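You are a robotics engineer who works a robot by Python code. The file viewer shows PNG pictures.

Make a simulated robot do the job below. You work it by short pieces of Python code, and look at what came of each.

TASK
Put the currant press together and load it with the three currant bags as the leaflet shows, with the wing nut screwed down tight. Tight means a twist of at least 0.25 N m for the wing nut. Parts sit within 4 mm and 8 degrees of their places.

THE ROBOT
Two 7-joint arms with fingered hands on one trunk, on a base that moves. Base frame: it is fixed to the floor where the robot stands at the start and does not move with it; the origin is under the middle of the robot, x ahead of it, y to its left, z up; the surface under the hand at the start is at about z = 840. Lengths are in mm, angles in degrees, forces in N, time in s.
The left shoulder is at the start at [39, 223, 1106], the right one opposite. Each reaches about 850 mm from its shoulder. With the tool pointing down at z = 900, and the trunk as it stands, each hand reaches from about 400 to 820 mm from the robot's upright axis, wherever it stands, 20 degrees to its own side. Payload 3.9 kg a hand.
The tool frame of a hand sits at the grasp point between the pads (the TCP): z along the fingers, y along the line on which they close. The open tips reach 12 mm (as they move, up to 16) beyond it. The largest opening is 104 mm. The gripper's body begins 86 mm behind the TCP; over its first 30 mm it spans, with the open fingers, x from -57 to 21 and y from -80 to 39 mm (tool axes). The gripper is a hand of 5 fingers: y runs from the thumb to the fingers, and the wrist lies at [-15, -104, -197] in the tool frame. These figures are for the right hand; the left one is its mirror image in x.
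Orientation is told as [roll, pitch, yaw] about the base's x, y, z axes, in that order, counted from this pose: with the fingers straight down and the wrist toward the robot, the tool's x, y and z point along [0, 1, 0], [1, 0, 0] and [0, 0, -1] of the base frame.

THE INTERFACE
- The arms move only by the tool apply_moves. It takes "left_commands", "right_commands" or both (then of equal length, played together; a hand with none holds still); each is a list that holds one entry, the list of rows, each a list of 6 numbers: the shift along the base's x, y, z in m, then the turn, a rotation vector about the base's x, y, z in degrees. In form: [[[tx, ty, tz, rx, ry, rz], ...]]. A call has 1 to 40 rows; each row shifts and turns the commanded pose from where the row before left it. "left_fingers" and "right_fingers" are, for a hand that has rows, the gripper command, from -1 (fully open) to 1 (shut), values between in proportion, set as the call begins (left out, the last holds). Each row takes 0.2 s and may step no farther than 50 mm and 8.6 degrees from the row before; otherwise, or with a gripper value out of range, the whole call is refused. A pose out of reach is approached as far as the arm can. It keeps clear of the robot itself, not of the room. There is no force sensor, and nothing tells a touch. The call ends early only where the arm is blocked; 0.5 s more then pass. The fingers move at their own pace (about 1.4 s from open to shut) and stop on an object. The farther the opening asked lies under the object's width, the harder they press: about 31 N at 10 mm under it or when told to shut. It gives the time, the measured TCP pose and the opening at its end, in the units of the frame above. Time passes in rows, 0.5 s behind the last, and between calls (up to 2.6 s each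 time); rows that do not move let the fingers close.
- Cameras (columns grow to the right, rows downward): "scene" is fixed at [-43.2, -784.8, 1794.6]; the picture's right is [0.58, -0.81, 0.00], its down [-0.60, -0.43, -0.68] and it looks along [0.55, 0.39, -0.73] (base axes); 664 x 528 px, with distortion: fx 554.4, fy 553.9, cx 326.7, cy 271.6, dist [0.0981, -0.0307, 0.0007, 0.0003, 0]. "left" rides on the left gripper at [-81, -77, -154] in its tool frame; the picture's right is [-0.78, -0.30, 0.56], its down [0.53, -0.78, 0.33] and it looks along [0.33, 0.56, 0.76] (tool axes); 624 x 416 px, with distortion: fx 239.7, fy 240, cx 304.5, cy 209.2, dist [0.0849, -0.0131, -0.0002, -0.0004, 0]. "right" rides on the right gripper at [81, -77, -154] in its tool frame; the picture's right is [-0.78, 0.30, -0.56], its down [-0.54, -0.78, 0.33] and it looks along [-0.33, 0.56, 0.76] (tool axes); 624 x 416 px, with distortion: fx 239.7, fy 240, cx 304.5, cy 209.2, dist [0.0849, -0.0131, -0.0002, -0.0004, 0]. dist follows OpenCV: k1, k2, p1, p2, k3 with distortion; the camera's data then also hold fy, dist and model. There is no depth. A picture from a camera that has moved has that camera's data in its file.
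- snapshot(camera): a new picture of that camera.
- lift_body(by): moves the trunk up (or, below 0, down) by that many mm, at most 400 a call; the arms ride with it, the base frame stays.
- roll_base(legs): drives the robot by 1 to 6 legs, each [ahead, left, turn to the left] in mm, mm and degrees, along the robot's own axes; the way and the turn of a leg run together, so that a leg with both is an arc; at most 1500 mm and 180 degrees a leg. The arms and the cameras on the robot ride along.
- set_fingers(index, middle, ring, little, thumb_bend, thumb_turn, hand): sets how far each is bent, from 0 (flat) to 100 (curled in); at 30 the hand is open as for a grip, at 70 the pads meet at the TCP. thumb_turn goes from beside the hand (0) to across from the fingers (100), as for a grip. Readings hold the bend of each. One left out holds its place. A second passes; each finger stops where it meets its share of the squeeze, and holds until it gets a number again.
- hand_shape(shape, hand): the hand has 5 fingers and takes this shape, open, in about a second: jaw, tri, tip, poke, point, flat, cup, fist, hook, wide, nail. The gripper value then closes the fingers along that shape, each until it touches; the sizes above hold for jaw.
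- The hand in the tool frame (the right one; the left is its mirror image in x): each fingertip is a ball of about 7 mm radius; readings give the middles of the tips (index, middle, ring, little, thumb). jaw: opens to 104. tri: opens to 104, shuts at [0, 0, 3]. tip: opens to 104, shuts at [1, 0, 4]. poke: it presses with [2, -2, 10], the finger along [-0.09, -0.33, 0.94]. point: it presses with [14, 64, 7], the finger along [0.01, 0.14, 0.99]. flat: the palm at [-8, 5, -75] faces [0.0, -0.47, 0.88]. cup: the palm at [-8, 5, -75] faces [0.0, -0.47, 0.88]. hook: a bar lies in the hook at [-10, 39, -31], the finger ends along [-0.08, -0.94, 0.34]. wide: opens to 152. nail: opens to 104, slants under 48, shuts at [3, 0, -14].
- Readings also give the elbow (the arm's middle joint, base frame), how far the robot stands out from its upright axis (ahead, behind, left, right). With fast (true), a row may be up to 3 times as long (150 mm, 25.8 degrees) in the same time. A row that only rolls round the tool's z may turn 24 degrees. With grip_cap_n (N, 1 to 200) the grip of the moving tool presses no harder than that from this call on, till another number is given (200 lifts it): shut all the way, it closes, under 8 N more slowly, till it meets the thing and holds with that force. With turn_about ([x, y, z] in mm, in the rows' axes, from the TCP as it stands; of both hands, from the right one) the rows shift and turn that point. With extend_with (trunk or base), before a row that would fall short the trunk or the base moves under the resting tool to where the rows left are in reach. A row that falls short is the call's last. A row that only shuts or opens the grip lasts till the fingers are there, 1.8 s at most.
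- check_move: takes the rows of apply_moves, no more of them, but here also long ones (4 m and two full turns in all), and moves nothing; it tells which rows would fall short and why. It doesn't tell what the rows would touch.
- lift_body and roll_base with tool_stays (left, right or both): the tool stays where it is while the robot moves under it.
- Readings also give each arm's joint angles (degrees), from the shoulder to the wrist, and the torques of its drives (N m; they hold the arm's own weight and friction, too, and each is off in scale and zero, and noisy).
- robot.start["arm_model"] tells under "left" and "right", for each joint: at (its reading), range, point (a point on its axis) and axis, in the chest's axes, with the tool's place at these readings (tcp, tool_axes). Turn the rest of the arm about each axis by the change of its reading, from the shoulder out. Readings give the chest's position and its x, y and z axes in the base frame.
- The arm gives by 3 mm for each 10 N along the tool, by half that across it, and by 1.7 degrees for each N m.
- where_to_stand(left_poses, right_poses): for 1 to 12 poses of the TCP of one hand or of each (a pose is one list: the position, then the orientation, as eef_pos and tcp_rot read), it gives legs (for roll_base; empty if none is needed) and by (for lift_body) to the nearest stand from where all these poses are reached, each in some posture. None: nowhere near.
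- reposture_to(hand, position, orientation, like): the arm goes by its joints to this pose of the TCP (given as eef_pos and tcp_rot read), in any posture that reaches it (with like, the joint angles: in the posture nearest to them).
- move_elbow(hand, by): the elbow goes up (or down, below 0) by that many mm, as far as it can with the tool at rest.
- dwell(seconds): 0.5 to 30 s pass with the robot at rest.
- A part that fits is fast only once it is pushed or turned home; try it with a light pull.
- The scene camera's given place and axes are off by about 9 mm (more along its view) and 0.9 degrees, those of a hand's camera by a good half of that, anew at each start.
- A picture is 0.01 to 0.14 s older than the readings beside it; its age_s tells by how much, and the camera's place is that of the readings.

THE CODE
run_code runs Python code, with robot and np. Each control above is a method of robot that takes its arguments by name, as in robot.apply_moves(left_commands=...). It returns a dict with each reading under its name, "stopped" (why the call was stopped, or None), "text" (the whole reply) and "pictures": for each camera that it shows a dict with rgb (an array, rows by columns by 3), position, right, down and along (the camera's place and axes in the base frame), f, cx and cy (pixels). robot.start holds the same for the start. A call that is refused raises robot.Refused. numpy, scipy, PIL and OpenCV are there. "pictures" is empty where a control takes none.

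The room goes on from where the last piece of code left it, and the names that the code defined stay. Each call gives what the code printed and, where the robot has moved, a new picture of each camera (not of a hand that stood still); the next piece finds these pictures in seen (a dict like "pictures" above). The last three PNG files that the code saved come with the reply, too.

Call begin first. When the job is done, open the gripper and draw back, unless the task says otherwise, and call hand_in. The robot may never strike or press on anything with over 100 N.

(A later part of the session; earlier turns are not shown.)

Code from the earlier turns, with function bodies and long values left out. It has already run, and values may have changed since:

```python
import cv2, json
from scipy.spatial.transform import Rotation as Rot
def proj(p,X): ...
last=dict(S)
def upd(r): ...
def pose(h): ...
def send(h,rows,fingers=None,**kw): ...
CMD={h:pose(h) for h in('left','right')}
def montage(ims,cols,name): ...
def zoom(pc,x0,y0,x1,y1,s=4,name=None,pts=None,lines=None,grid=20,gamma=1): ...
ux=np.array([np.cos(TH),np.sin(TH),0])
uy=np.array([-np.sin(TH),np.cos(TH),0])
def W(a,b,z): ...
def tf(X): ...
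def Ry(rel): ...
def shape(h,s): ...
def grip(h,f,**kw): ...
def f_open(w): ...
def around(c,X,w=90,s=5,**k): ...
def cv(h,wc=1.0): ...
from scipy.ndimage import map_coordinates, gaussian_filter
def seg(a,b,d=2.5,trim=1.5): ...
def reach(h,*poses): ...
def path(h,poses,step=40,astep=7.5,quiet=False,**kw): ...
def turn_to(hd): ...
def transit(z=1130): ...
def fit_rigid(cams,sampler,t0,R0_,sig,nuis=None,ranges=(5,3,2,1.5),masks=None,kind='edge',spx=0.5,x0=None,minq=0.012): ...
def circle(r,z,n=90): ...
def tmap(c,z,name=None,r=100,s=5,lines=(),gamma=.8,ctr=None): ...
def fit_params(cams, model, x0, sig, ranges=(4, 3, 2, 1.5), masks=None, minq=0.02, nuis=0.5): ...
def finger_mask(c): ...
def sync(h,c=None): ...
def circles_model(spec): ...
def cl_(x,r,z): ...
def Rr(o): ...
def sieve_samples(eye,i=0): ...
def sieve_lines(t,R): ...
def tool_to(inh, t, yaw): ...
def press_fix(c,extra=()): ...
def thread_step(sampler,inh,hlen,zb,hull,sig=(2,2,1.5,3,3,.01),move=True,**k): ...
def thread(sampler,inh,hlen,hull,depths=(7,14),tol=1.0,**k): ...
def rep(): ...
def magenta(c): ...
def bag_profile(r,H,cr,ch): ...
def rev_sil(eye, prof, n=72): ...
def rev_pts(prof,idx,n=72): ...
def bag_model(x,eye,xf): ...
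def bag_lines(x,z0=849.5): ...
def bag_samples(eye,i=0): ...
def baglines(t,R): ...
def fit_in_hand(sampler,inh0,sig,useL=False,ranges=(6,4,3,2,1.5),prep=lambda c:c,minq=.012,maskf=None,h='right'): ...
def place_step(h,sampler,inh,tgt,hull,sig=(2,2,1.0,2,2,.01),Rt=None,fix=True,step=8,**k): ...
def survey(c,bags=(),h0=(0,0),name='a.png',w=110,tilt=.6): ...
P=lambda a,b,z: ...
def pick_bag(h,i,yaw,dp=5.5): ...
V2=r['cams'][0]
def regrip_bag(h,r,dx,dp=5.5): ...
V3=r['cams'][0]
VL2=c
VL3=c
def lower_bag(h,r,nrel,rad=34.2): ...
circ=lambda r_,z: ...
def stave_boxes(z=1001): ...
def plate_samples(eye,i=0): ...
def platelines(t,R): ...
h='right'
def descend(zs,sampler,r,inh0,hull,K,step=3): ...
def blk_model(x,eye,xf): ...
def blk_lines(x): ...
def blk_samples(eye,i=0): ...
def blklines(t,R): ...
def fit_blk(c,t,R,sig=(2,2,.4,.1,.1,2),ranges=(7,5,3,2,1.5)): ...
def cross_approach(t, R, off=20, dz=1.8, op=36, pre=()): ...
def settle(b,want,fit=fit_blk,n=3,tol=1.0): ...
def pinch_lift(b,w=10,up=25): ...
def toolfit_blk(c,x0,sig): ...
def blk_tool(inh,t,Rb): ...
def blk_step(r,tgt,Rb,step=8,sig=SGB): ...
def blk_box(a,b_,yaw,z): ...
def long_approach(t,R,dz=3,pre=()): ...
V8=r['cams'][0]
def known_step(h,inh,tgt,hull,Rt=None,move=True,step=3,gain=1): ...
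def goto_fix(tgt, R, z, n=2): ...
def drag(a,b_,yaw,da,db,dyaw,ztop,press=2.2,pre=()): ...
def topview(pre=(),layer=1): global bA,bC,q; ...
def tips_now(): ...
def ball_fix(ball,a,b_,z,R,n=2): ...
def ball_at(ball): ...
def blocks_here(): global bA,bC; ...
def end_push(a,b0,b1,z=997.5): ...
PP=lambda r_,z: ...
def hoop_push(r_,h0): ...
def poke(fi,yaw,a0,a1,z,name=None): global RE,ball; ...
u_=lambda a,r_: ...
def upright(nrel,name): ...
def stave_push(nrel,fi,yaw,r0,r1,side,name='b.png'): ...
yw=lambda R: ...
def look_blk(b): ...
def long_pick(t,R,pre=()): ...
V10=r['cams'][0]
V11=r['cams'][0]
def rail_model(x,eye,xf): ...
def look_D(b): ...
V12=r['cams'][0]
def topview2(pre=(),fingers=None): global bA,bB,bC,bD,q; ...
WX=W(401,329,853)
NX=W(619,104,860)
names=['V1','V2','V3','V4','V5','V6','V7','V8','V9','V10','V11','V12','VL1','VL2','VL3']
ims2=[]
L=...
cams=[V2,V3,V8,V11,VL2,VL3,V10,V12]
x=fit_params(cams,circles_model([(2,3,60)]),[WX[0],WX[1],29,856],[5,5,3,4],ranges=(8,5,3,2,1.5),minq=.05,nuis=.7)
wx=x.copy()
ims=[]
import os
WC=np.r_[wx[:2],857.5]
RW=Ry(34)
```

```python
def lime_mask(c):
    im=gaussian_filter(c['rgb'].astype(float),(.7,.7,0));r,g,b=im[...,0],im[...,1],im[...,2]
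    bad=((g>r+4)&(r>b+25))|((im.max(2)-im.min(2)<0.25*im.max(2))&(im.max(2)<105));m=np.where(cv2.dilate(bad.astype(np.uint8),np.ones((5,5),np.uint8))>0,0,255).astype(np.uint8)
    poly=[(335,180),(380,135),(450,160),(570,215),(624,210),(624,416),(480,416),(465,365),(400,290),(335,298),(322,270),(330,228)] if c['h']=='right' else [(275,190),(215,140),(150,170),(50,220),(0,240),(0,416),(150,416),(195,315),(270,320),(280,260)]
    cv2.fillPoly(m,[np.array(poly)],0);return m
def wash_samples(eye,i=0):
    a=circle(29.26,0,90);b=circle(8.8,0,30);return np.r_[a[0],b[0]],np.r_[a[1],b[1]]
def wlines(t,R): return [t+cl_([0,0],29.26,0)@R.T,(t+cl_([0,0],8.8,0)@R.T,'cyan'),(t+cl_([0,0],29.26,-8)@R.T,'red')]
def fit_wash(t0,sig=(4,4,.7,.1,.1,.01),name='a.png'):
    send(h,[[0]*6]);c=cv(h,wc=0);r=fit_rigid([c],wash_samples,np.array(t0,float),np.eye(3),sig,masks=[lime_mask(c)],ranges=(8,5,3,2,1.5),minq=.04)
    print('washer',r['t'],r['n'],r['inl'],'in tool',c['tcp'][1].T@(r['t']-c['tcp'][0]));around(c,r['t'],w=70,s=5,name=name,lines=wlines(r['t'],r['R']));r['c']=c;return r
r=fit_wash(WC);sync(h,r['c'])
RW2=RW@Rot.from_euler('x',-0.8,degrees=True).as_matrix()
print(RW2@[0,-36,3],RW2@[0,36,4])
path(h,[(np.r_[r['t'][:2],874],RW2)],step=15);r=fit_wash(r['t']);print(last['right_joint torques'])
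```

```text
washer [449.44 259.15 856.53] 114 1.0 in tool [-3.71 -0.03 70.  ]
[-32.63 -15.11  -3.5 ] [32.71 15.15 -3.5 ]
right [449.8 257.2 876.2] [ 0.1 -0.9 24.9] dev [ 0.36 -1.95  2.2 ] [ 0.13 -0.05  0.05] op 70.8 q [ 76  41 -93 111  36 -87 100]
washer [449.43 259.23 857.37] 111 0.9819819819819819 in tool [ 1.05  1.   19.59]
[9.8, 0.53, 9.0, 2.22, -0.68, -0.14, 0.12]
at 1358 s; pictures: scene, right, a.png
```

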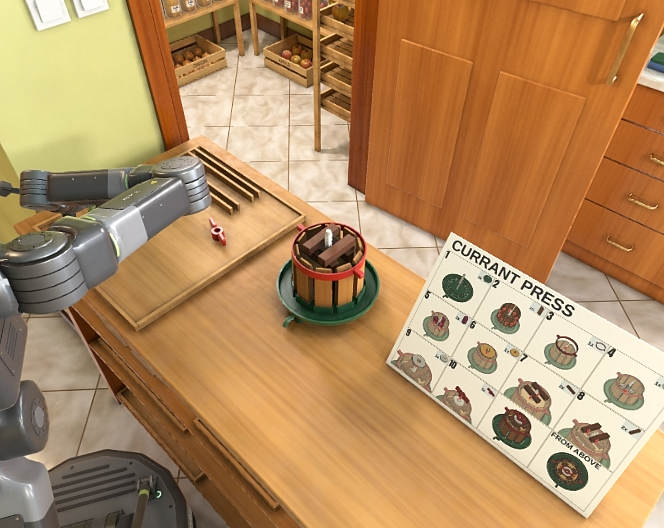

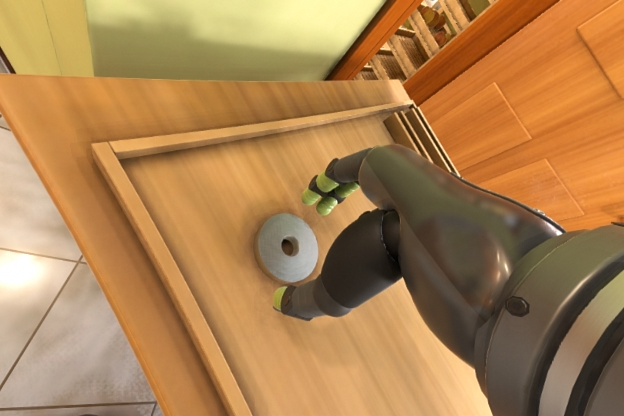

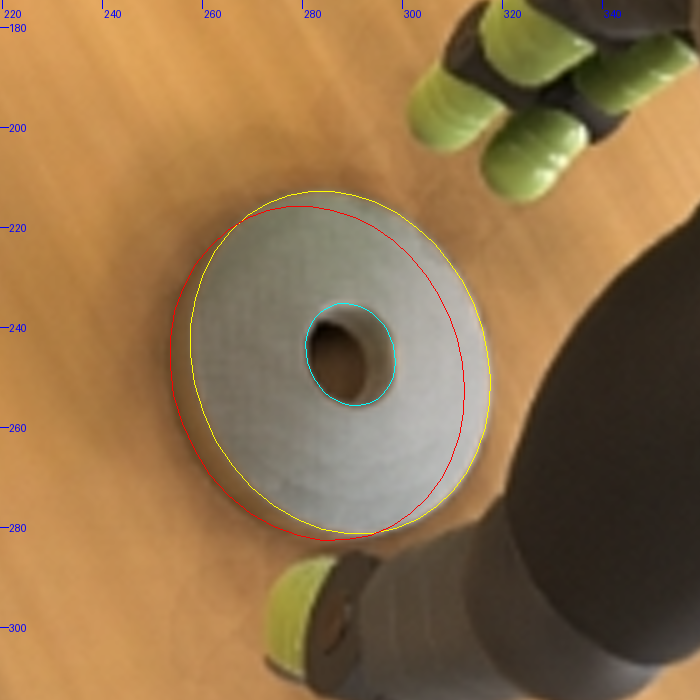

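```python
def tq(n=3):
    T=[]
    for i in range(n): send(h,[[0]*6]);T.append(last['right_joint torques'])
    return np.mean(T,0)
p,R=CMD[h];p=p+R@[0.8,0.8,0]*[1,1,0]
for dz in (13,16,18):
    path(h,[(p-[0,0,dz],R)],step=4,quiet=True);print(dz,tq(2),pose(h)[0],tips_now()[[0,1,4]].ravel());r=fit_wash(r['t'])
```

```text
13 [ 9.96  1.04  8.84  2.21 -0.68 -0.1   0.03] [449.5 260.  862. ] [  8.6  42.8   3.9  -8.3  42.3   3.6   0.8 -43.4   2.5]
washer [449.95 259.05 856.99] 84 0.9404761904761905 in tool [-1.16 -0.33  5.11]
16 [ 9.58  0.51  8.88  2.08 -0.5  -0.22 -0.02] [449.3 257.6 859.6] [  8.6  42.8   3.9  -9.4  42.4   3.    0.8 -43.4   2.5]
washer [449.88 259.22 857.1 ] 80 0.925 in tool [-0.33  0.12  3.24]
18 [ 8.59  1.11  6.68  2.25 -0.28 -0.08 -0.03] [451.  258.9 860.3] [  8.6  42.8   3.9  -9.3  43.    4.    0.3 -43.7   3.6]
washer [449.84 259.26 857.41] 70 0.9428571428571428 in tool [-0.1  -0.22  2.96]
at 1364 s; pictures: scene, right, a.png
```

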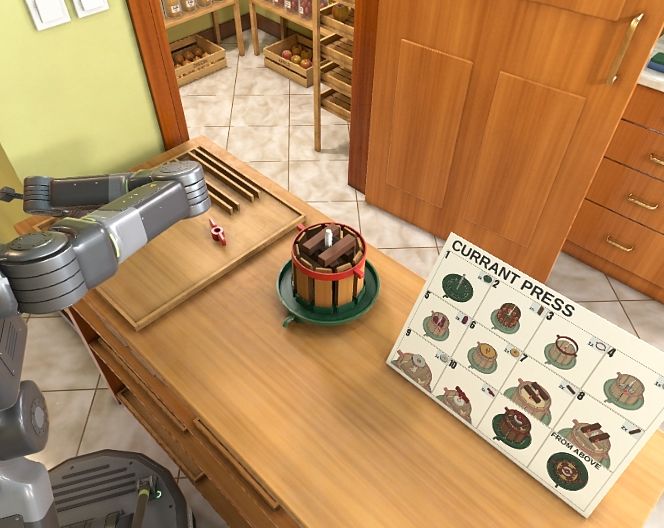

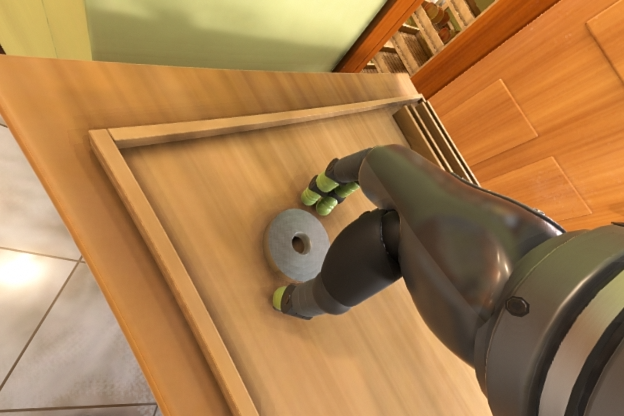

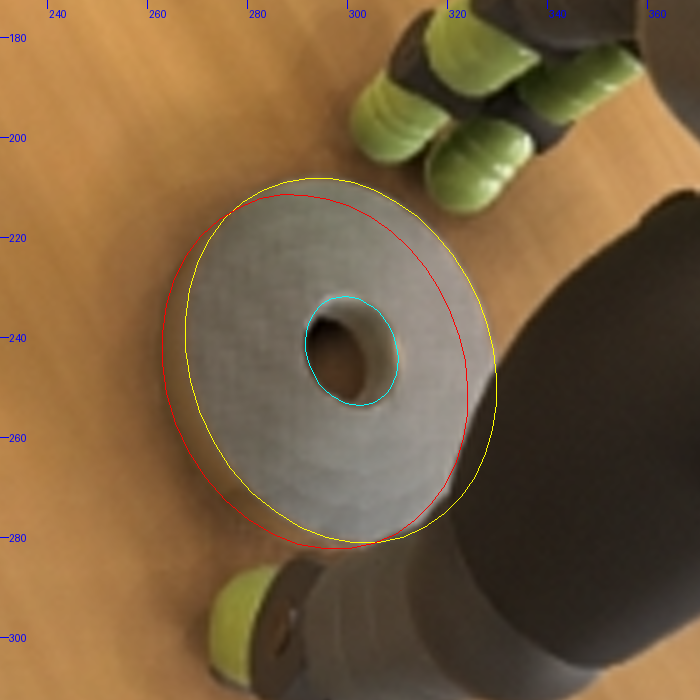

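```python
p,R=CMD[h];path(h,[(p+[0,0,.6],R)],quiet=True)
grip(h,f_open(49),grip_cap_n=10);send(h,[[0]*6]*3);print(last['right_opening'],tips_now()[[0,1,4]].ravel(),tq(2))
WK=dict(minq=.03,maskf=lime_mask)
c=cv(h,wc=0);inh=(c['tcp'][1].T@(r['t']-c['tcp'][0]),c['tcp'][1].T)
r=fit_in_hand(wash_samples,inh,(2,2,1,2,2,.01),**WK)
p,R=CMD[h];path(h,[(p+[0,0,10],R)],step=3)
r=fit_in_hand(wash_samples,r['inh'],(2,2,4,4,4,.01),**WK);print(r['t'],r['R'][:2,2]*57.3,tips_now()[[0,1,4]].ravel())
around(r['cams'][0],r['t'],w=70,s=5,name='a.png',lines=wlines(r['t'],r['R']));
cl=cv('left');around(cl,r['t'],w=50,s=7,name='b.png');
```

```text
right opening 51.1 bend [50.0, 51.0, 100.0, 100.0, 50.0, 100.0] tips [[9.5, 32.9, 2.9], [-8.2, 32.4, 3.5], [-24.2, -6.7, -62.7], [-36.0, -6.6, -68.4], [0.0, -32.5, 2.6]]
51.1 [  9.5  32.9   2.9  -9.4  33.1   3.9   0.  -32.5   2.6] [ 8.75  1.    7.2   1.63 -0.41 -0.07  0.02]
  inh [-0.91  0.23  3.2 ] [ 0.76 -0.76 25.11] 61 0.97 op 51.1
right [450.1 257.7 866.9] [ 0.1 -0.9 25. ] dev [ 0.27 -2.51  0.3 ] [ 0.13 -0.05  0.15] op 51.2 q [ 75  41 -94 110  35 -86 100]
  inh [-1.24  1.51  4.46] [ 1.26 -1.36 25.1 ] 34 1.0 op 51.2
[451.57 258.73 862.83] [0.19 1.15] [  9.1  32.6   3.8  -8.6  33.2   2.4   0.2 -33.    2.5]
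at 1370 s; pictures: scene, right, a.png, b.png
```

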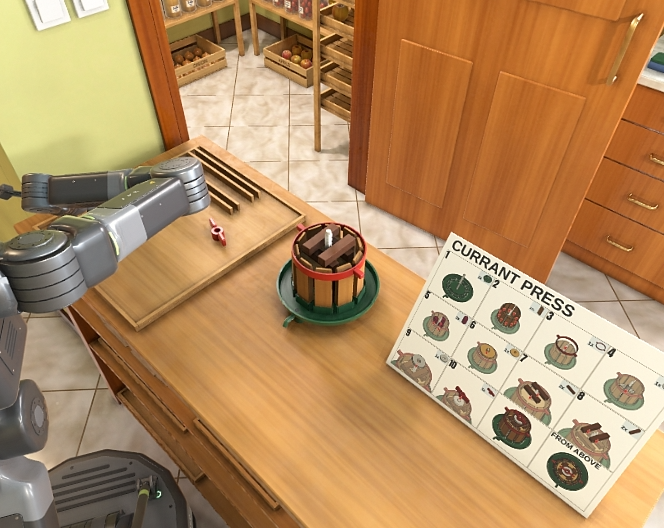

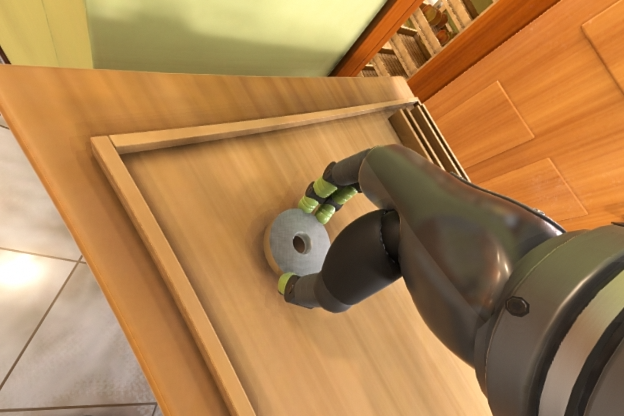

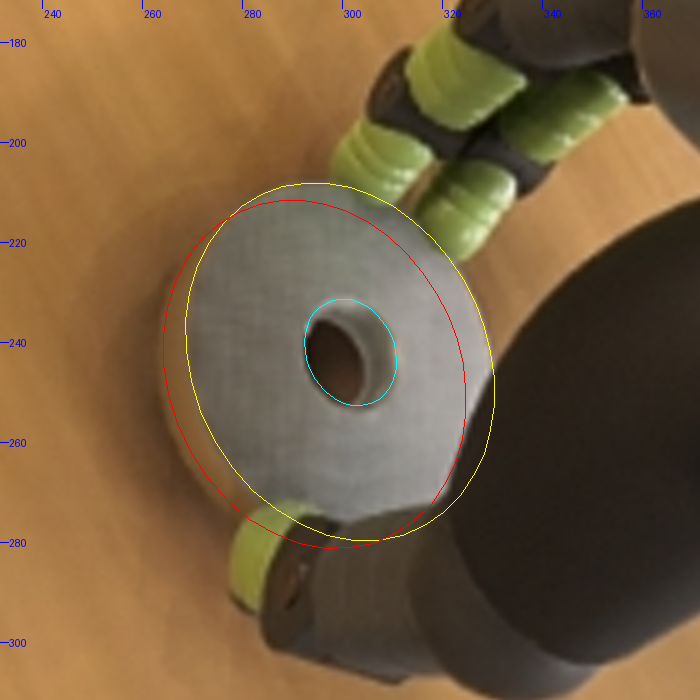

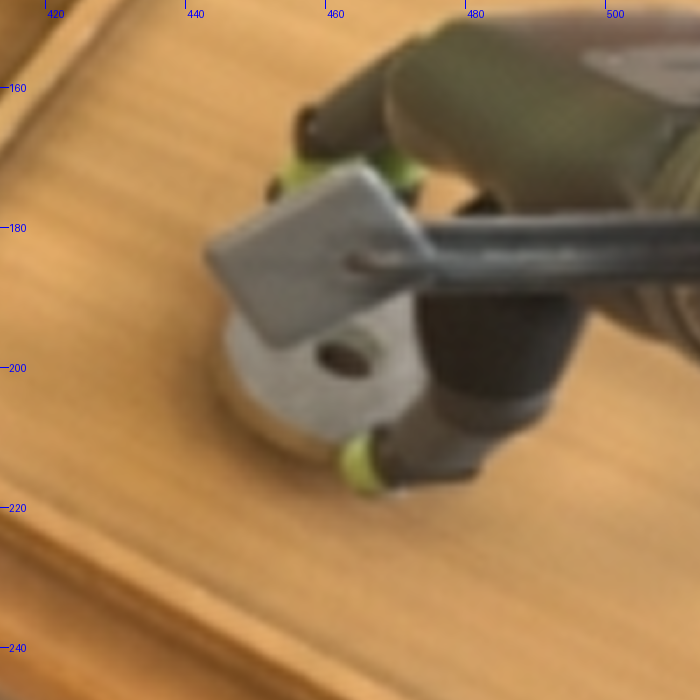

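```python
c0=r['cams'][0]
for i in range(3):
    upd(robot.dwell(seconds=3));r=fit_in_hand(wash_samples,r['inh'],(2,2,4,4,4,.01),**WK);print(r['t'],r['R'][:2,2]*57.3,tips_now()[[0,1,4]].ravel())
montage([zoom(c_,255,175,355,305,6,grid=10) for c_ in (c0,r['cams'][0])],2,'a.png')
```

```text
inh [-1.27  1.42  4.56] [ 0.81 -0.6  25.11] 41 0.98 op 51.2
[451.44 258.7  862.73] [-0.09  0.33] [  9.1  32.6   3.8  -8.6  33.2   2.4   0.2 -33.    2.5]
  inh [-0.81  0.46  3.12] [ 1.24 -0.19 25.11] 50 0.94 op 51.2
[450.36 258.7  864.16] [0.42 0.02] [  9.1  32.6   3.8  -8.6  33.2   2.4   0.2 -33.    2.5]
  inh [-0.78  0.44  3.47] [ 0.61 -0.84 25.11] 47 0.94 op 50.6
[450.33 258.71 863.77] [-0.33  0.51] [  7.7  32.7   4.3  -7.2  33.1   2.8   0.2 -33.    2.5]
at 1379 s; pictures: scene, a.png
```

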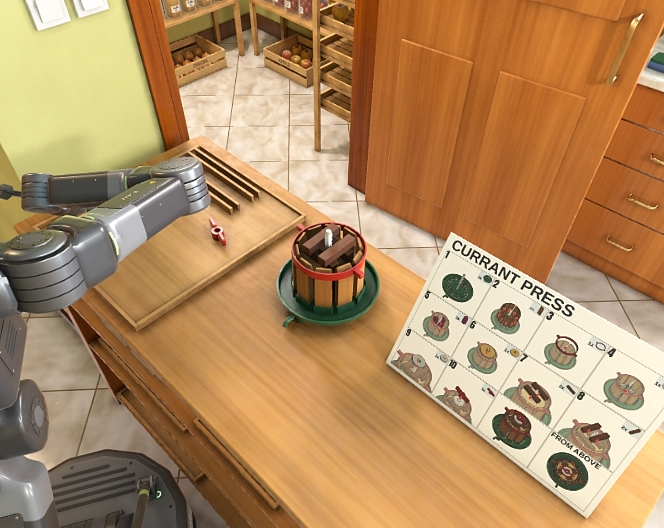

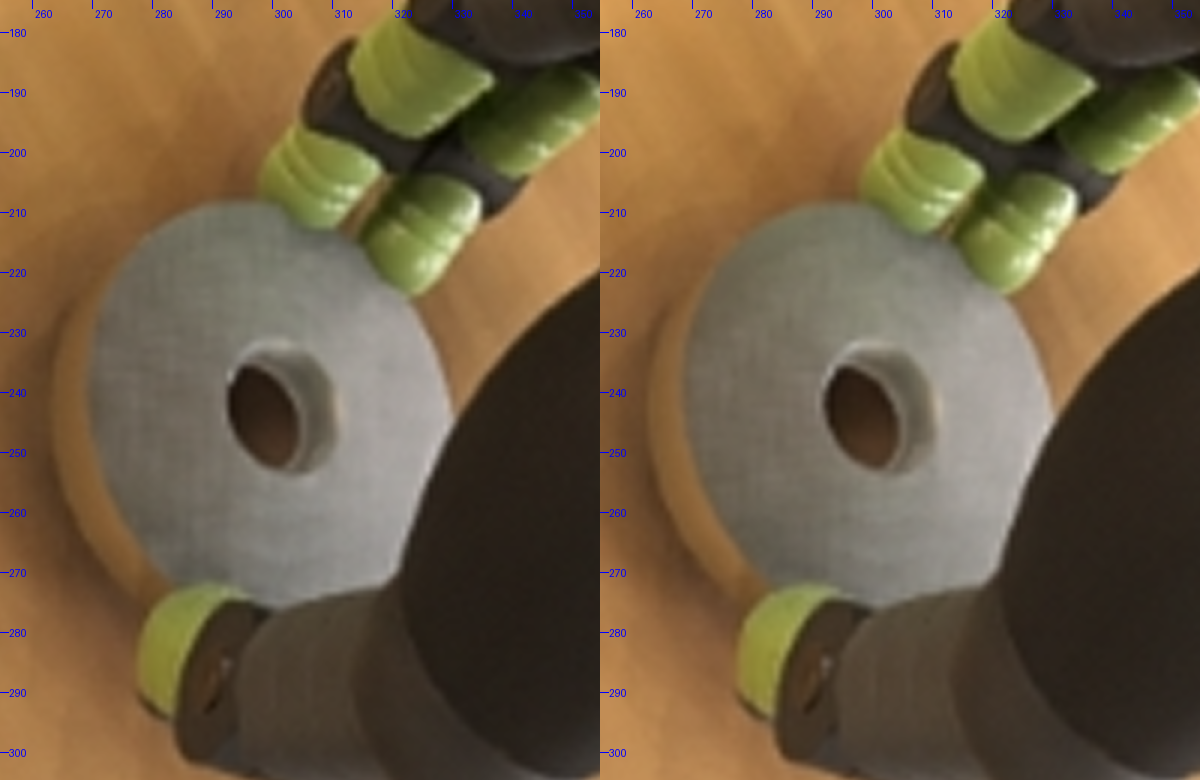

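```python
p,R=CMD[h];path(h,[(np.r_[p[:2],895],R)],step=8,quiet=True)
r=fit_in_hand(wash_samples,r['inh'],(2,2,2,3,3,.01),**WK);print(tips_now()[[0,1,4]].ravel())
assert r['inh'][0][2]<5.5
turn_to(10.6)
r=fit_in_hand(wash_samples,r['inh'],(2,2,2,3,3,.01),**WK);print(r['t'],r['R'][:2,2]*57.3,tips_now()[[0,1,4]].ravel())
montage([zoom(c_,255,175,355,305,6,grid=10) for c_ in (c0,r['cams'][0])],2,'a.png')
```

```text
inh [ 0.49 -0.21  8.13] [ 5.94  1.6  25.09] 27 0.67 op 47.0
[  9.6  30.    5.1  -9.   29.4   2.9   0.5 -30.3   2.1]
Traceback (most recent call last):
  File "code210", line 3, in <module>
    assert r['inh'][0][2]<5.5
           ^^^^^^^^^^^^^^^^^^
AssertionError
at 1380 s; pictures: scene, right
```

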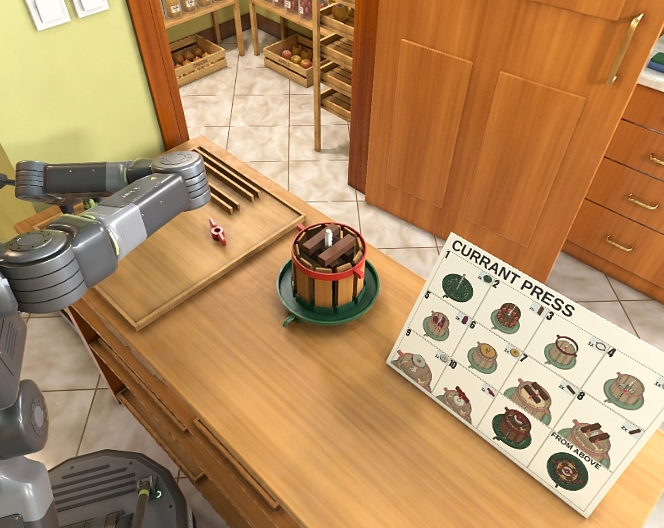

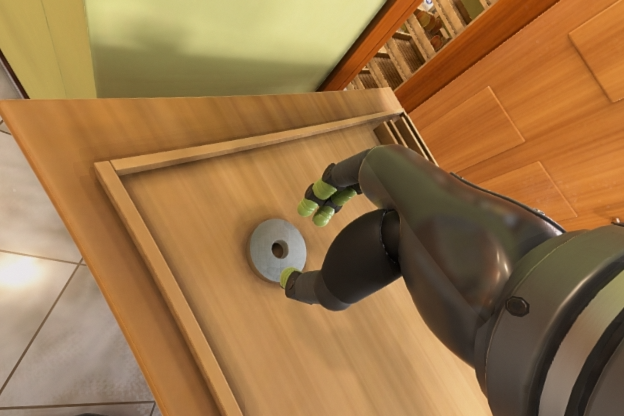

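```python
grip(h,f_open(71));r=fit_wash(WC,name='b.png');c=r['c'];print(tf(r['t']))
cl=cv('left')
montage([tmap(c_,865,r=120,s=3,ctr=r['t']) for c_ in (c,cl)],2,'a.png')
```

```text
right opening 70.1 bend [43.0, 43.0, 95.0, 97.0, 43.0, 99.0] tips [[9.3, 43.2, 4.2], [-9.0, 42.6, 3.5], [-24.5, -7.3, -54.3], [-36.4, -8.3, -61.6], [0.5, -43.3, 3.0]]
washer [452.56 260.47 857.13] 105 1.0 in tool [ 0.42  3.59 39.51]
[405.38 329.13 857.13]
at 1381 s; pictures: scene, right, b.png, a.png
```

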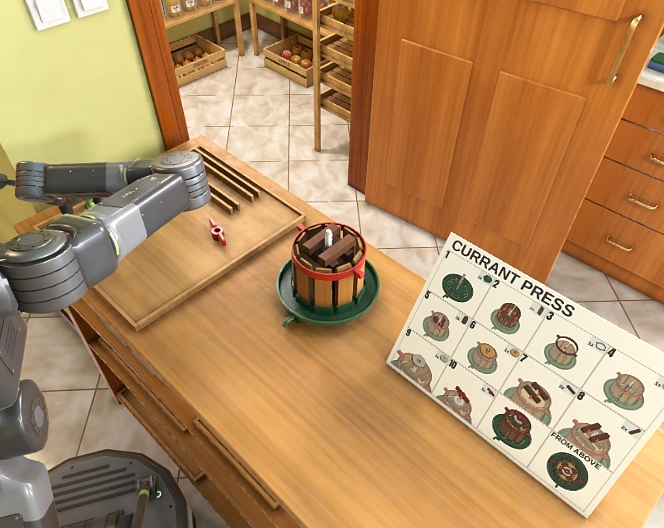

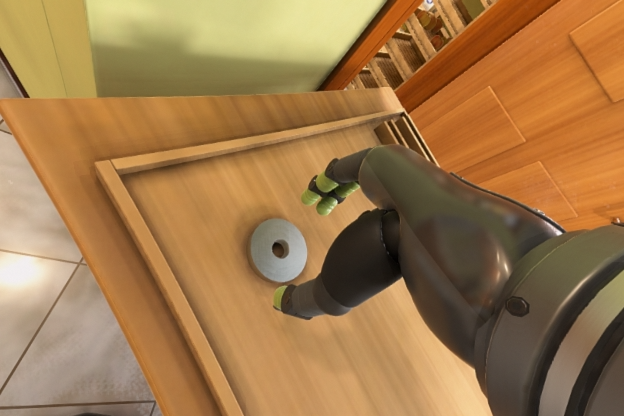

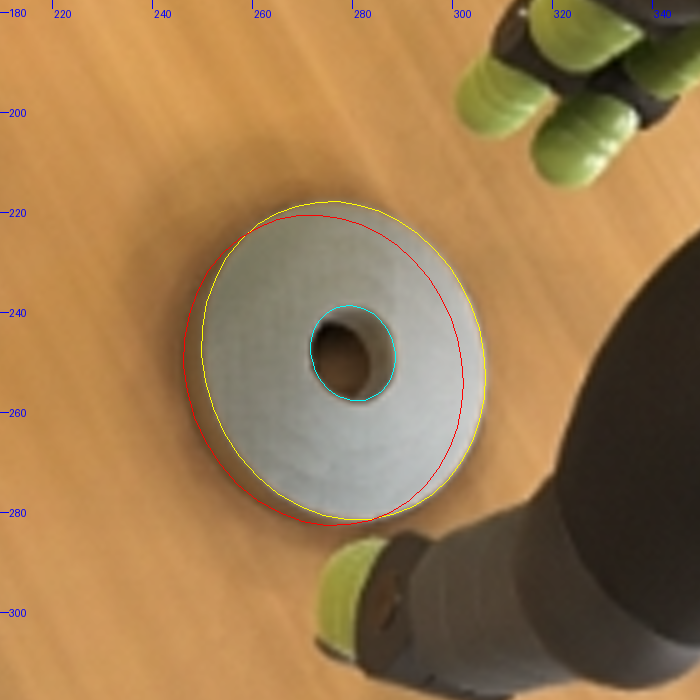

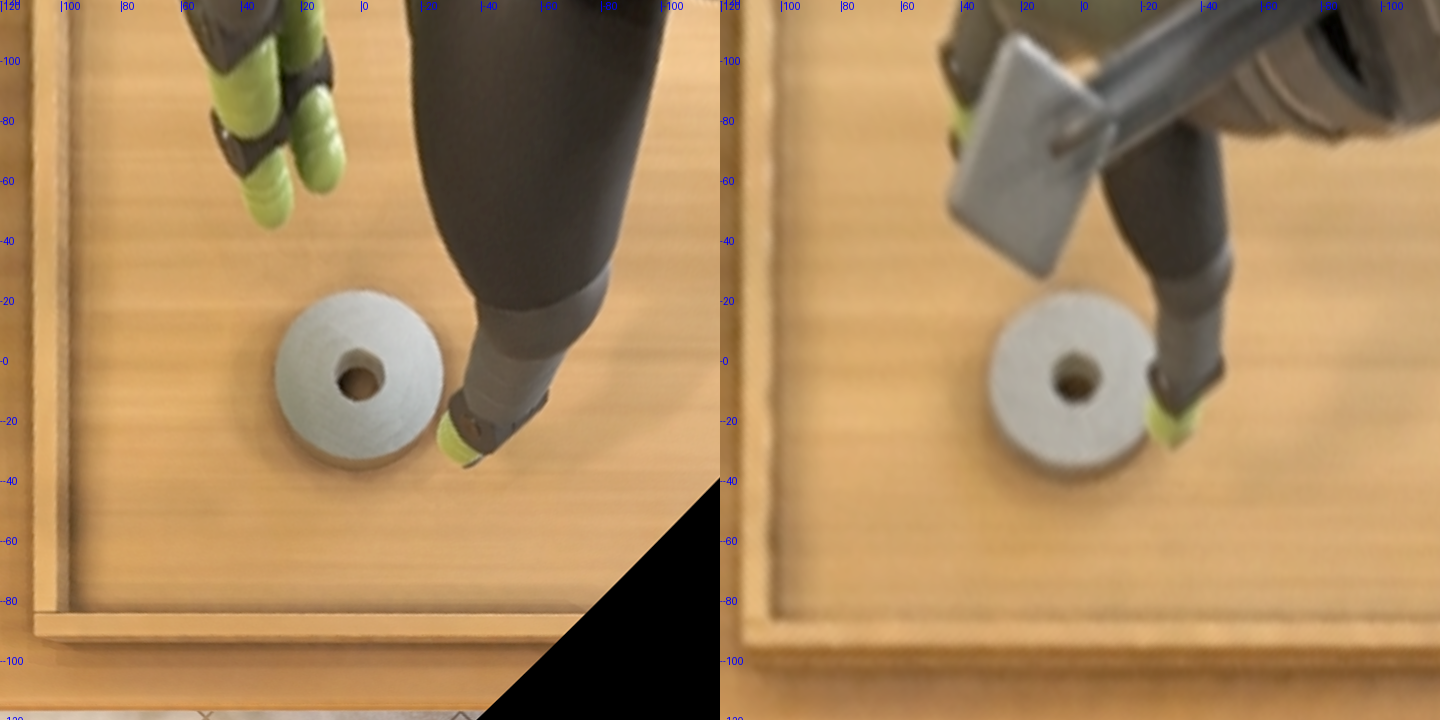

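```python
cA_=c;WC=r['t'].copy()
RW3=Ry(55)@Rot.from_euler('x',-0.8,degrees=True).as_matrix()
RP=W(440,434.3,865)
print(reach(h,(WC+[0,0,20],RW3),(RP+[0,0,20],RW3),(RP+[0,0,4],RW3)))
path(h,[(RP+[0,0,45],RW3)],step=25);send(h,[[0]*6]*2);cB_=cv(h,wc=0)
path(h,[(np.r_[WC[:2],900],RW3),(np.r_[WC[:2],875],RW3)],step=20);r=fit_wash(WC,name='b.png');cC_=r['c']
def rim_model(x,eye,xf):
    o=[seg(W(340,x[0]+s*x[1]/2,x[2]),W(520,x[0]+s*x[1]/2,x[2]),3) for s in(1,-1)];return np.concatenate([a[0] for a in o]),np.concatenate([a[1] for a in o])
cams=[cA_,cB_,cC_]
xr=fit_params(cams,rim_model,[434.3,8,865],[2,1,2],masks=[finger_mask(c_) for c_ in cams],minq=.015,ranges=(2.5,2,1.5))
L=[([W(340,xr[0]+s*xr[1]/2,xr[2]),W(400,xr[0]+s*xr[1]/2,xr[2])],'blue') for s in(1,-1)]
montage([tmap(c_,xr[2],r=100,s=2.5,ctr=W(400,400,0),lines=L) for c_ in cams],3,'a.png')
```

```text
True
right [503.9 356.5 911.8] [-0.2 -1.  46.2] dev [ 0.44 -2.31  1.8 ] [ 0.01 -0.28  0.35] op 70.8 q [ 81  35 -90  87  47 -65  67]
right [452.1 259.4 876.6] [-0.2 -0.7 46.2] dev [-0.46 -1.07  1.6 ] [-0.21 -0.07  0.35] op 70.8 q [ 76  48 -94 112  37 -70  80]
washer [452.95 261.26 856.74] 92 0.9565217391304348 in tool [ 0.67  1.96 19.4 ]
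Traceback (most recent call last):
  File "code212", line 10, in <module>
    xr=fit_params(cams,rim_model,[434.3,8,865],[2,1,2],masks=[finger_mask(c_) for c_ in cams],minq=.015,ranges=(2.5,2,1.5))
  File "code74", line 28, in fit_params
    s=least_squares(f,x,max_nfev=15);x=s.x
  File "code74", line 25, in f
    d=np.concatenate([((proj(c,model(x[:k],c['position'],xf)[0][ok]+x[k+3*i:k+3*i+3])-m)*n).sum(1) for i,(c,(ok,m,n)) in enumerate(zip(cams,M)) if ok.any()])
                               ~~~~~~~~~~~~~~~~~~~~~~~~~~~~~~~~^^^^
IndexError: boolean index did not match indexed array along axis 0; size of axis is 118 but size of corresponding boolean axis is 120
at 1386 s; pictures: scene, right, b.png
```

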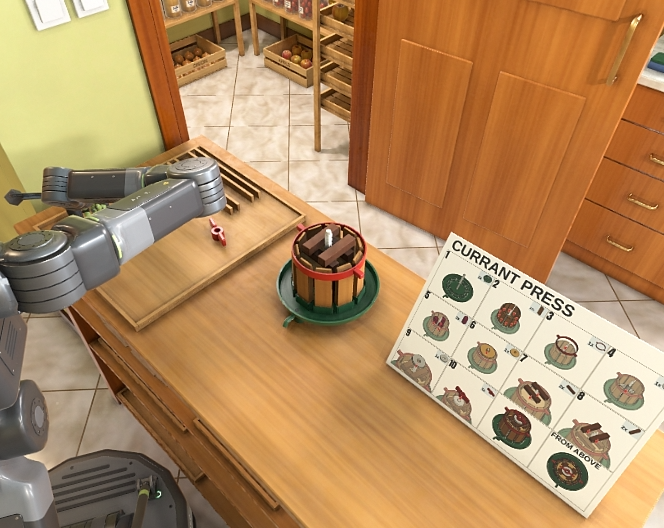

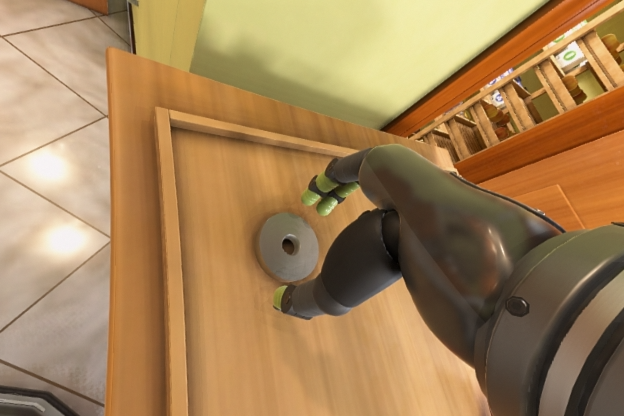

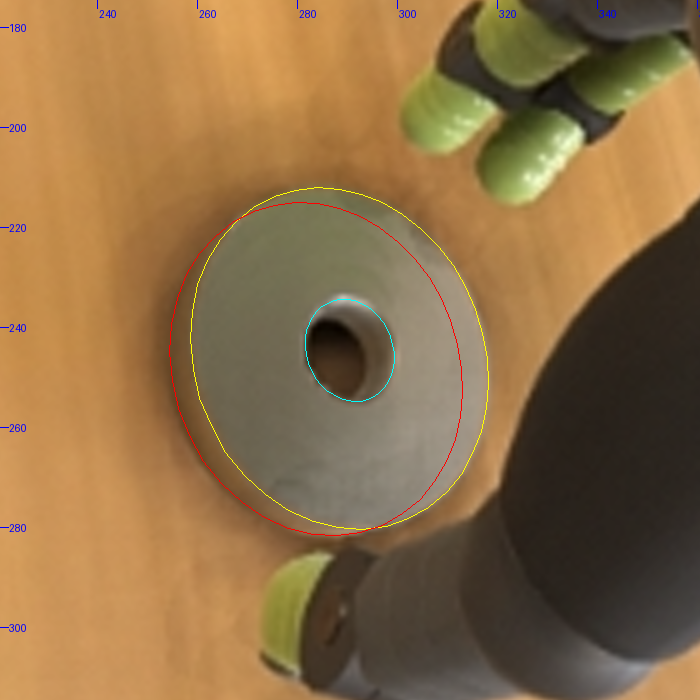

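```python
def rim_model(x,eye,xf):
    a=np.linspace(340,520,60);X=np.array([W(a_,x[0]+s*x[1]/2,x[2]) for s in(1,-1) for a_ in a]);return X,np.tile(ux,(len(X),1))
xr=fit_params(cams,rim_model,[434.3,8,865],[2,1,2],masks=[finger_mask(c_) for c_ in cams],minq=.015,ranges=(2.5,2,1.5))
L=[([W(340,xr[0]+s*xr[1]/2,xr[2]),W(400,xr[0]+s*xr[1]/2,xr[2])],'blue') for s in(1,-1)]
montage([tmap(c_,xr[2],r=100,s=2.5,ctr=W(400,400,0),lines=L) for c_ in cams],3,'a.png')
```

```text
fit [436.12   8.34 861.19] sd [0.55 0.09 1.03] 345 0.95
at 1386 s; pictures: a.png
```

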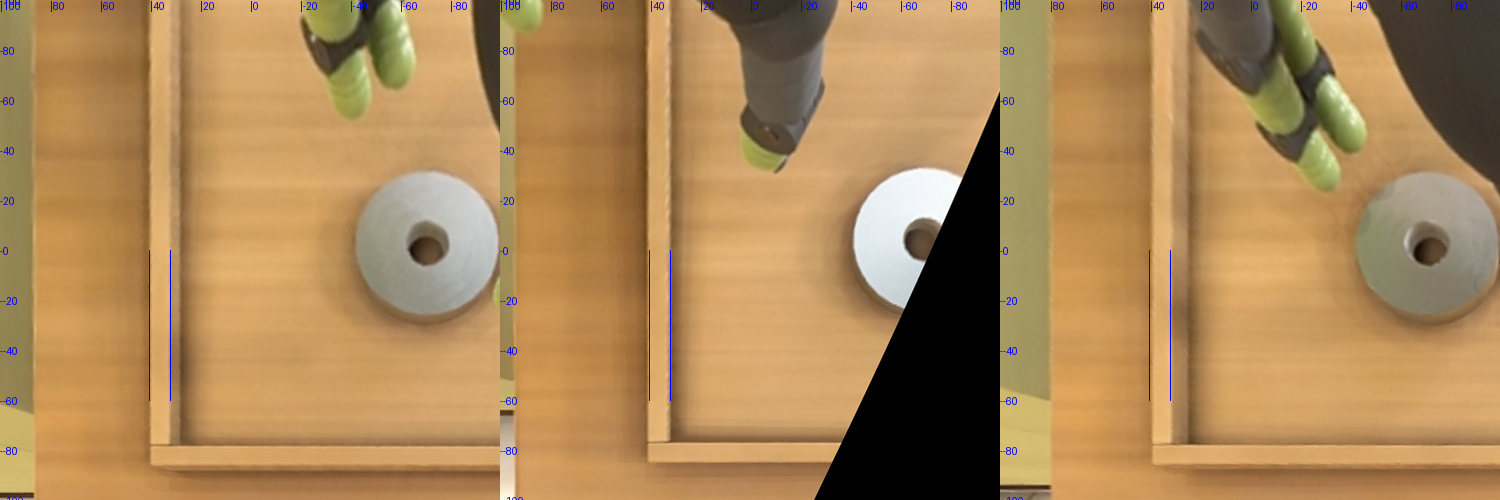

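```python
sync(h,cC_);p,R=CMD[h];R=RW3;p=np.r_[r['t'][:2],p[2]]
for z in (864,860,858):
    path(h,[(np.r_[p[:2],z],R)],step=4,quiet=True);print(z,tq(2),pose(h)[0],tips_now()[[0,1,4]].ravel())
r=fit_wash(r['t'],name='b.png')
c=r['c'];inh=(c['tcp'][1].T@(r['t']-c['tcp'][0]),c['tcp'][1].T)
assert np.abs(inh[0][:2]).max()<2.5 and inh[0][2]<3.8
grip(h,f_open(49),grip_cap_n=10)
RP=W(440,435.3,861.5)
p,R=CMD[h]
path(h,[(np.r_[p[:2],868],R)],step=5,quiet=True)
r=fit_in_hand(wash_samples,inh,(2,2,2,3,3,.01),**WK)
assert last['right_opening']>50 and r['inh'][0][2]<5.5
path(h,[(np.r_[p[:2],879],R),(np.r_[RP[:2],879],R)],step=18)
r=fit_in_hand(wash_samples,r['inh'],(2,2,1,3,3,.01),**WK);er=RP-r['t'];print(tf(er))
path(h,[(np.r_[(CMD[h][0]+er*.8)[:2],871],R)],step=4)
r=fit_in_hand(wash_samples,r['inh'],(2,2,1,3,3,.01),**WK);print(tf(r['t']),tf(r['R'][:,2])[:2]*57.3,last['right_joint torques'])
around(r['cams'][0],r['t'],w=70,s=5,name='a.png',lines=wlines(r['t'],r['R']));
```

```text
864 [ 9.38  0.81  9.03  2.14 -0.66  0.22  0.04] [454.5 261.4 863.8] [  9.3  43.2   4.2  -9.   42.6   3.5   0.5 -43.3   3. ]
860 [ 9.25  1.25  9.5   2.4  -0.63  0.27  0.  ] [453.8 258.9 860.6] [  9.3  43.2   4.2  -9.   42.6   3.5   0.5 -43.3   3. ]
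858 [ 9.09  0.6   8.11  1.94 -0.4   0.22 -0.03] [453.4 260.7 860.1] [  9.3  43.2   4.2  -9.   42.6   3.5  -0.1 -43.5   3.9]
washer [453.18 261.18 856.66] 66 0.8181818181818182 in tool [0.78 0.38 2.48]
right opening 51.8 bend [50.0, 51.0, 98.0, 99.0, 50.0, 100.0] tips [[8.4, 32.8, 3.6], [-9.5, 32.0, 3.0], [-24.6, -6.9, -59.0], [-35.8, -8.0, -64.8], [0.0, -33.1, 3.4]]
  inh [-0.08  2.53  4.75] [ 0.5   3.54 46.18] 76 0.82 op 50.7
right [504.3 358.2 879.8] [-0.2 -0.7 45.7] dev [ 0.68 -1.59  0.8 ] [-0.21 -0.07 -0.15] op 50.5 q [ 79  34 -92  85  45 -62  69]
  inh [0.02 3.05 5.92] [-0.36  1.29 46.15] 78 0.82 op 50.5
[ -2.02  -2.15 -12.43]
right [502.4 355.7 871.2] [-0.1 -0.8 45.7] dev [ 0.64 -2.65  0.2 ] [-0.07 -0.07 -0.15] op 50.8 q [ 78  34 -92  85  43 -62  70]
  inh [-0.3   3.48  6.09] [-1.01  1.32 46.14] 69 0.88 op 50.8
[440.82 434.89 864.82] [-0.74 -2.23] [12.62, 0.04, 10.11, 1.43, -0.75, 0.53, 0.12]
at 1396 s; pictures: scene, right, b.png, a.png
```

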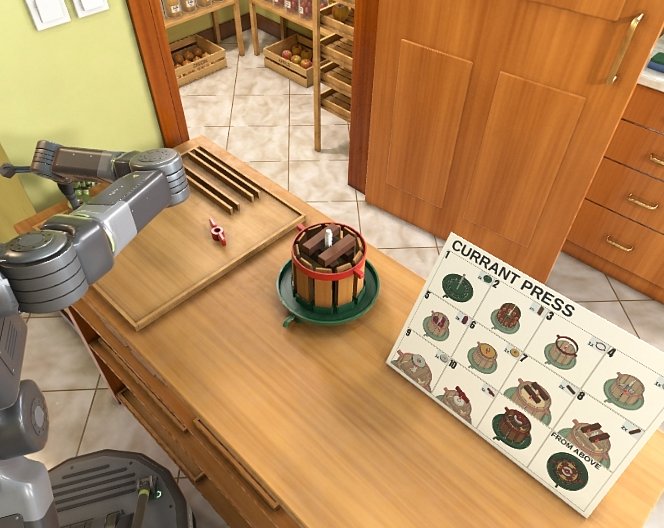

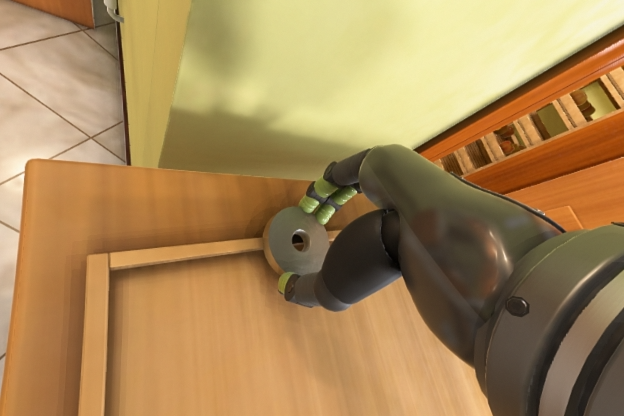

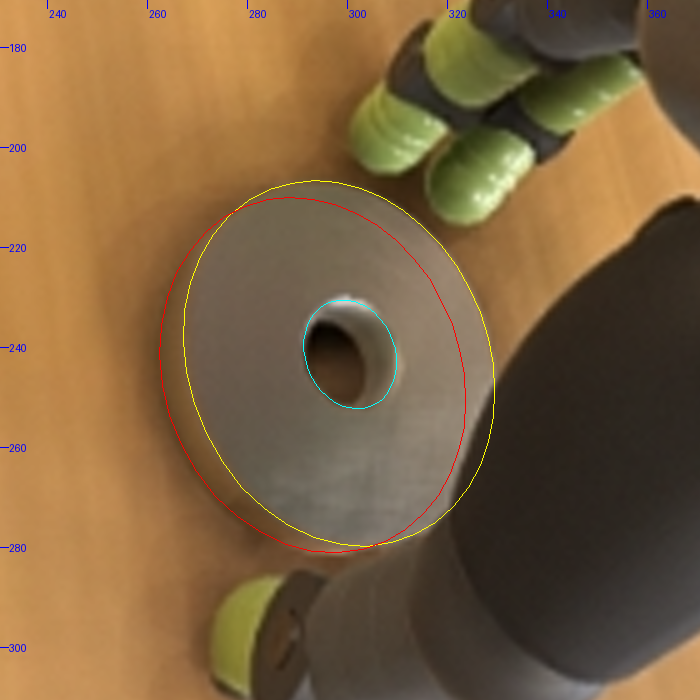

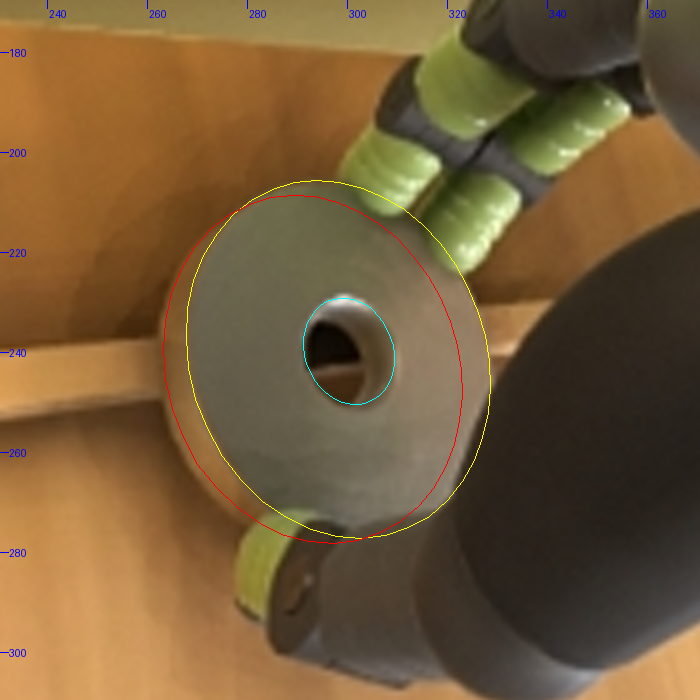

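```python
p,R=CMD[h];p2=p+uy*2.8
path(h,[(p+[0,0,4],R),(p2+[0,0,4],R),(p2+[0,0,-1],R)],step=3)
print(tq(1),tips_now()[[0,1,4]].ravel())
c=cv(h,wc=0);print(tf(c['tcp'][0]))
L=[([W(380,xr[0]+s*xr[1]/2,xr[2]),W(480,xr[0]+s*xr[1]/2,xr[2])],'blue') for s in(1,-1)]
t=c['tcp'][0]+c['tcp'][1]@[-.3,.3,2]
zoom(c,255,190,345,295,9,name='a.png',grid=10,gamma=.7,lines=L+wlines(t,np.eye(3))+[(t+cl_([0,0],7.4,-8),'green')]);print(tf(t))
```

```text
right [504.5 360.3 871.3] [-0.1 -0.7 45.7] dev [ 2.3  -0.82  1.3 ] [-0.14 -0.   -0.15] op 50.8 q [ 78  33 -92  84  44 -62  69]
[12.49  0.22 10.77  1.72 -0.74  0.57  0.03] [  7.7  32.7   3.6  -9.1  31.8   3.8   0.  -33.1   3.4]
[439.5  435.47 871.27]
[439.93 435.56 869.27]
at 1397 s; pictures: scene, right, a.png
```

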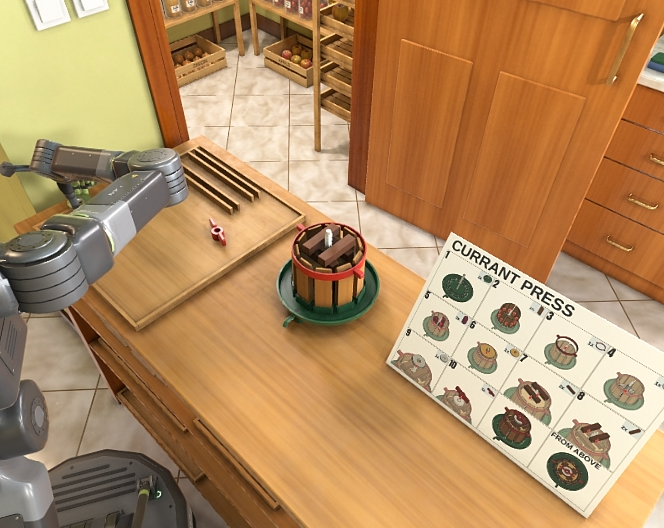

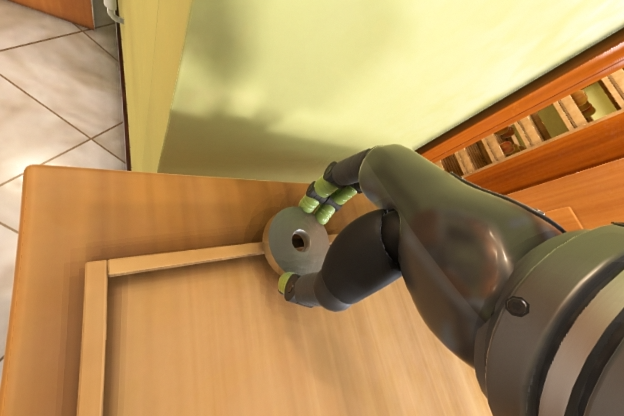

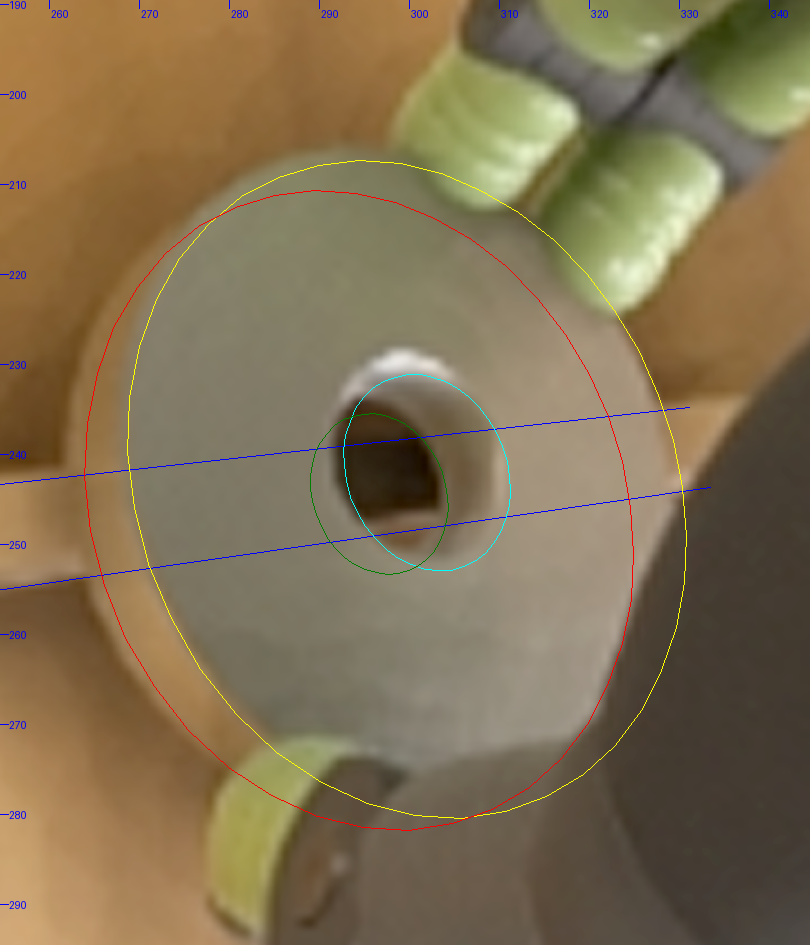

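```python
p,R=CMD[h];path(h,[(p-[0,0,2.5],R)],step=2);print(tq(2),tips_now()[[0,1,4]].ravel())
c1=cv(h,wc=0)
montage([zoom(c_,255,190,345,295,7,grid=10,gamma=.7) for c_ in (c,c1)],2,'a.png');print(tf(c1['tcp'][0]))
```

```text
right [502.2 360.8 869.9] [-0.1 -0.8 45.7] dev [-0.   -0.32  2.4 ] [-0.07 -0.07 -0.15] op 50.8 q [ 78  33 -92  84  44 -62  69]
[11.04 -0.57  9.25  1.38 -0.33  0.48 -0.01] [  7.8  34.    3.8  -9.1  31.8   3.8   0.  -33.1   3.4]
[438.52 435.68 870.12]
at 1398 s; pictures: scene, a.png
```

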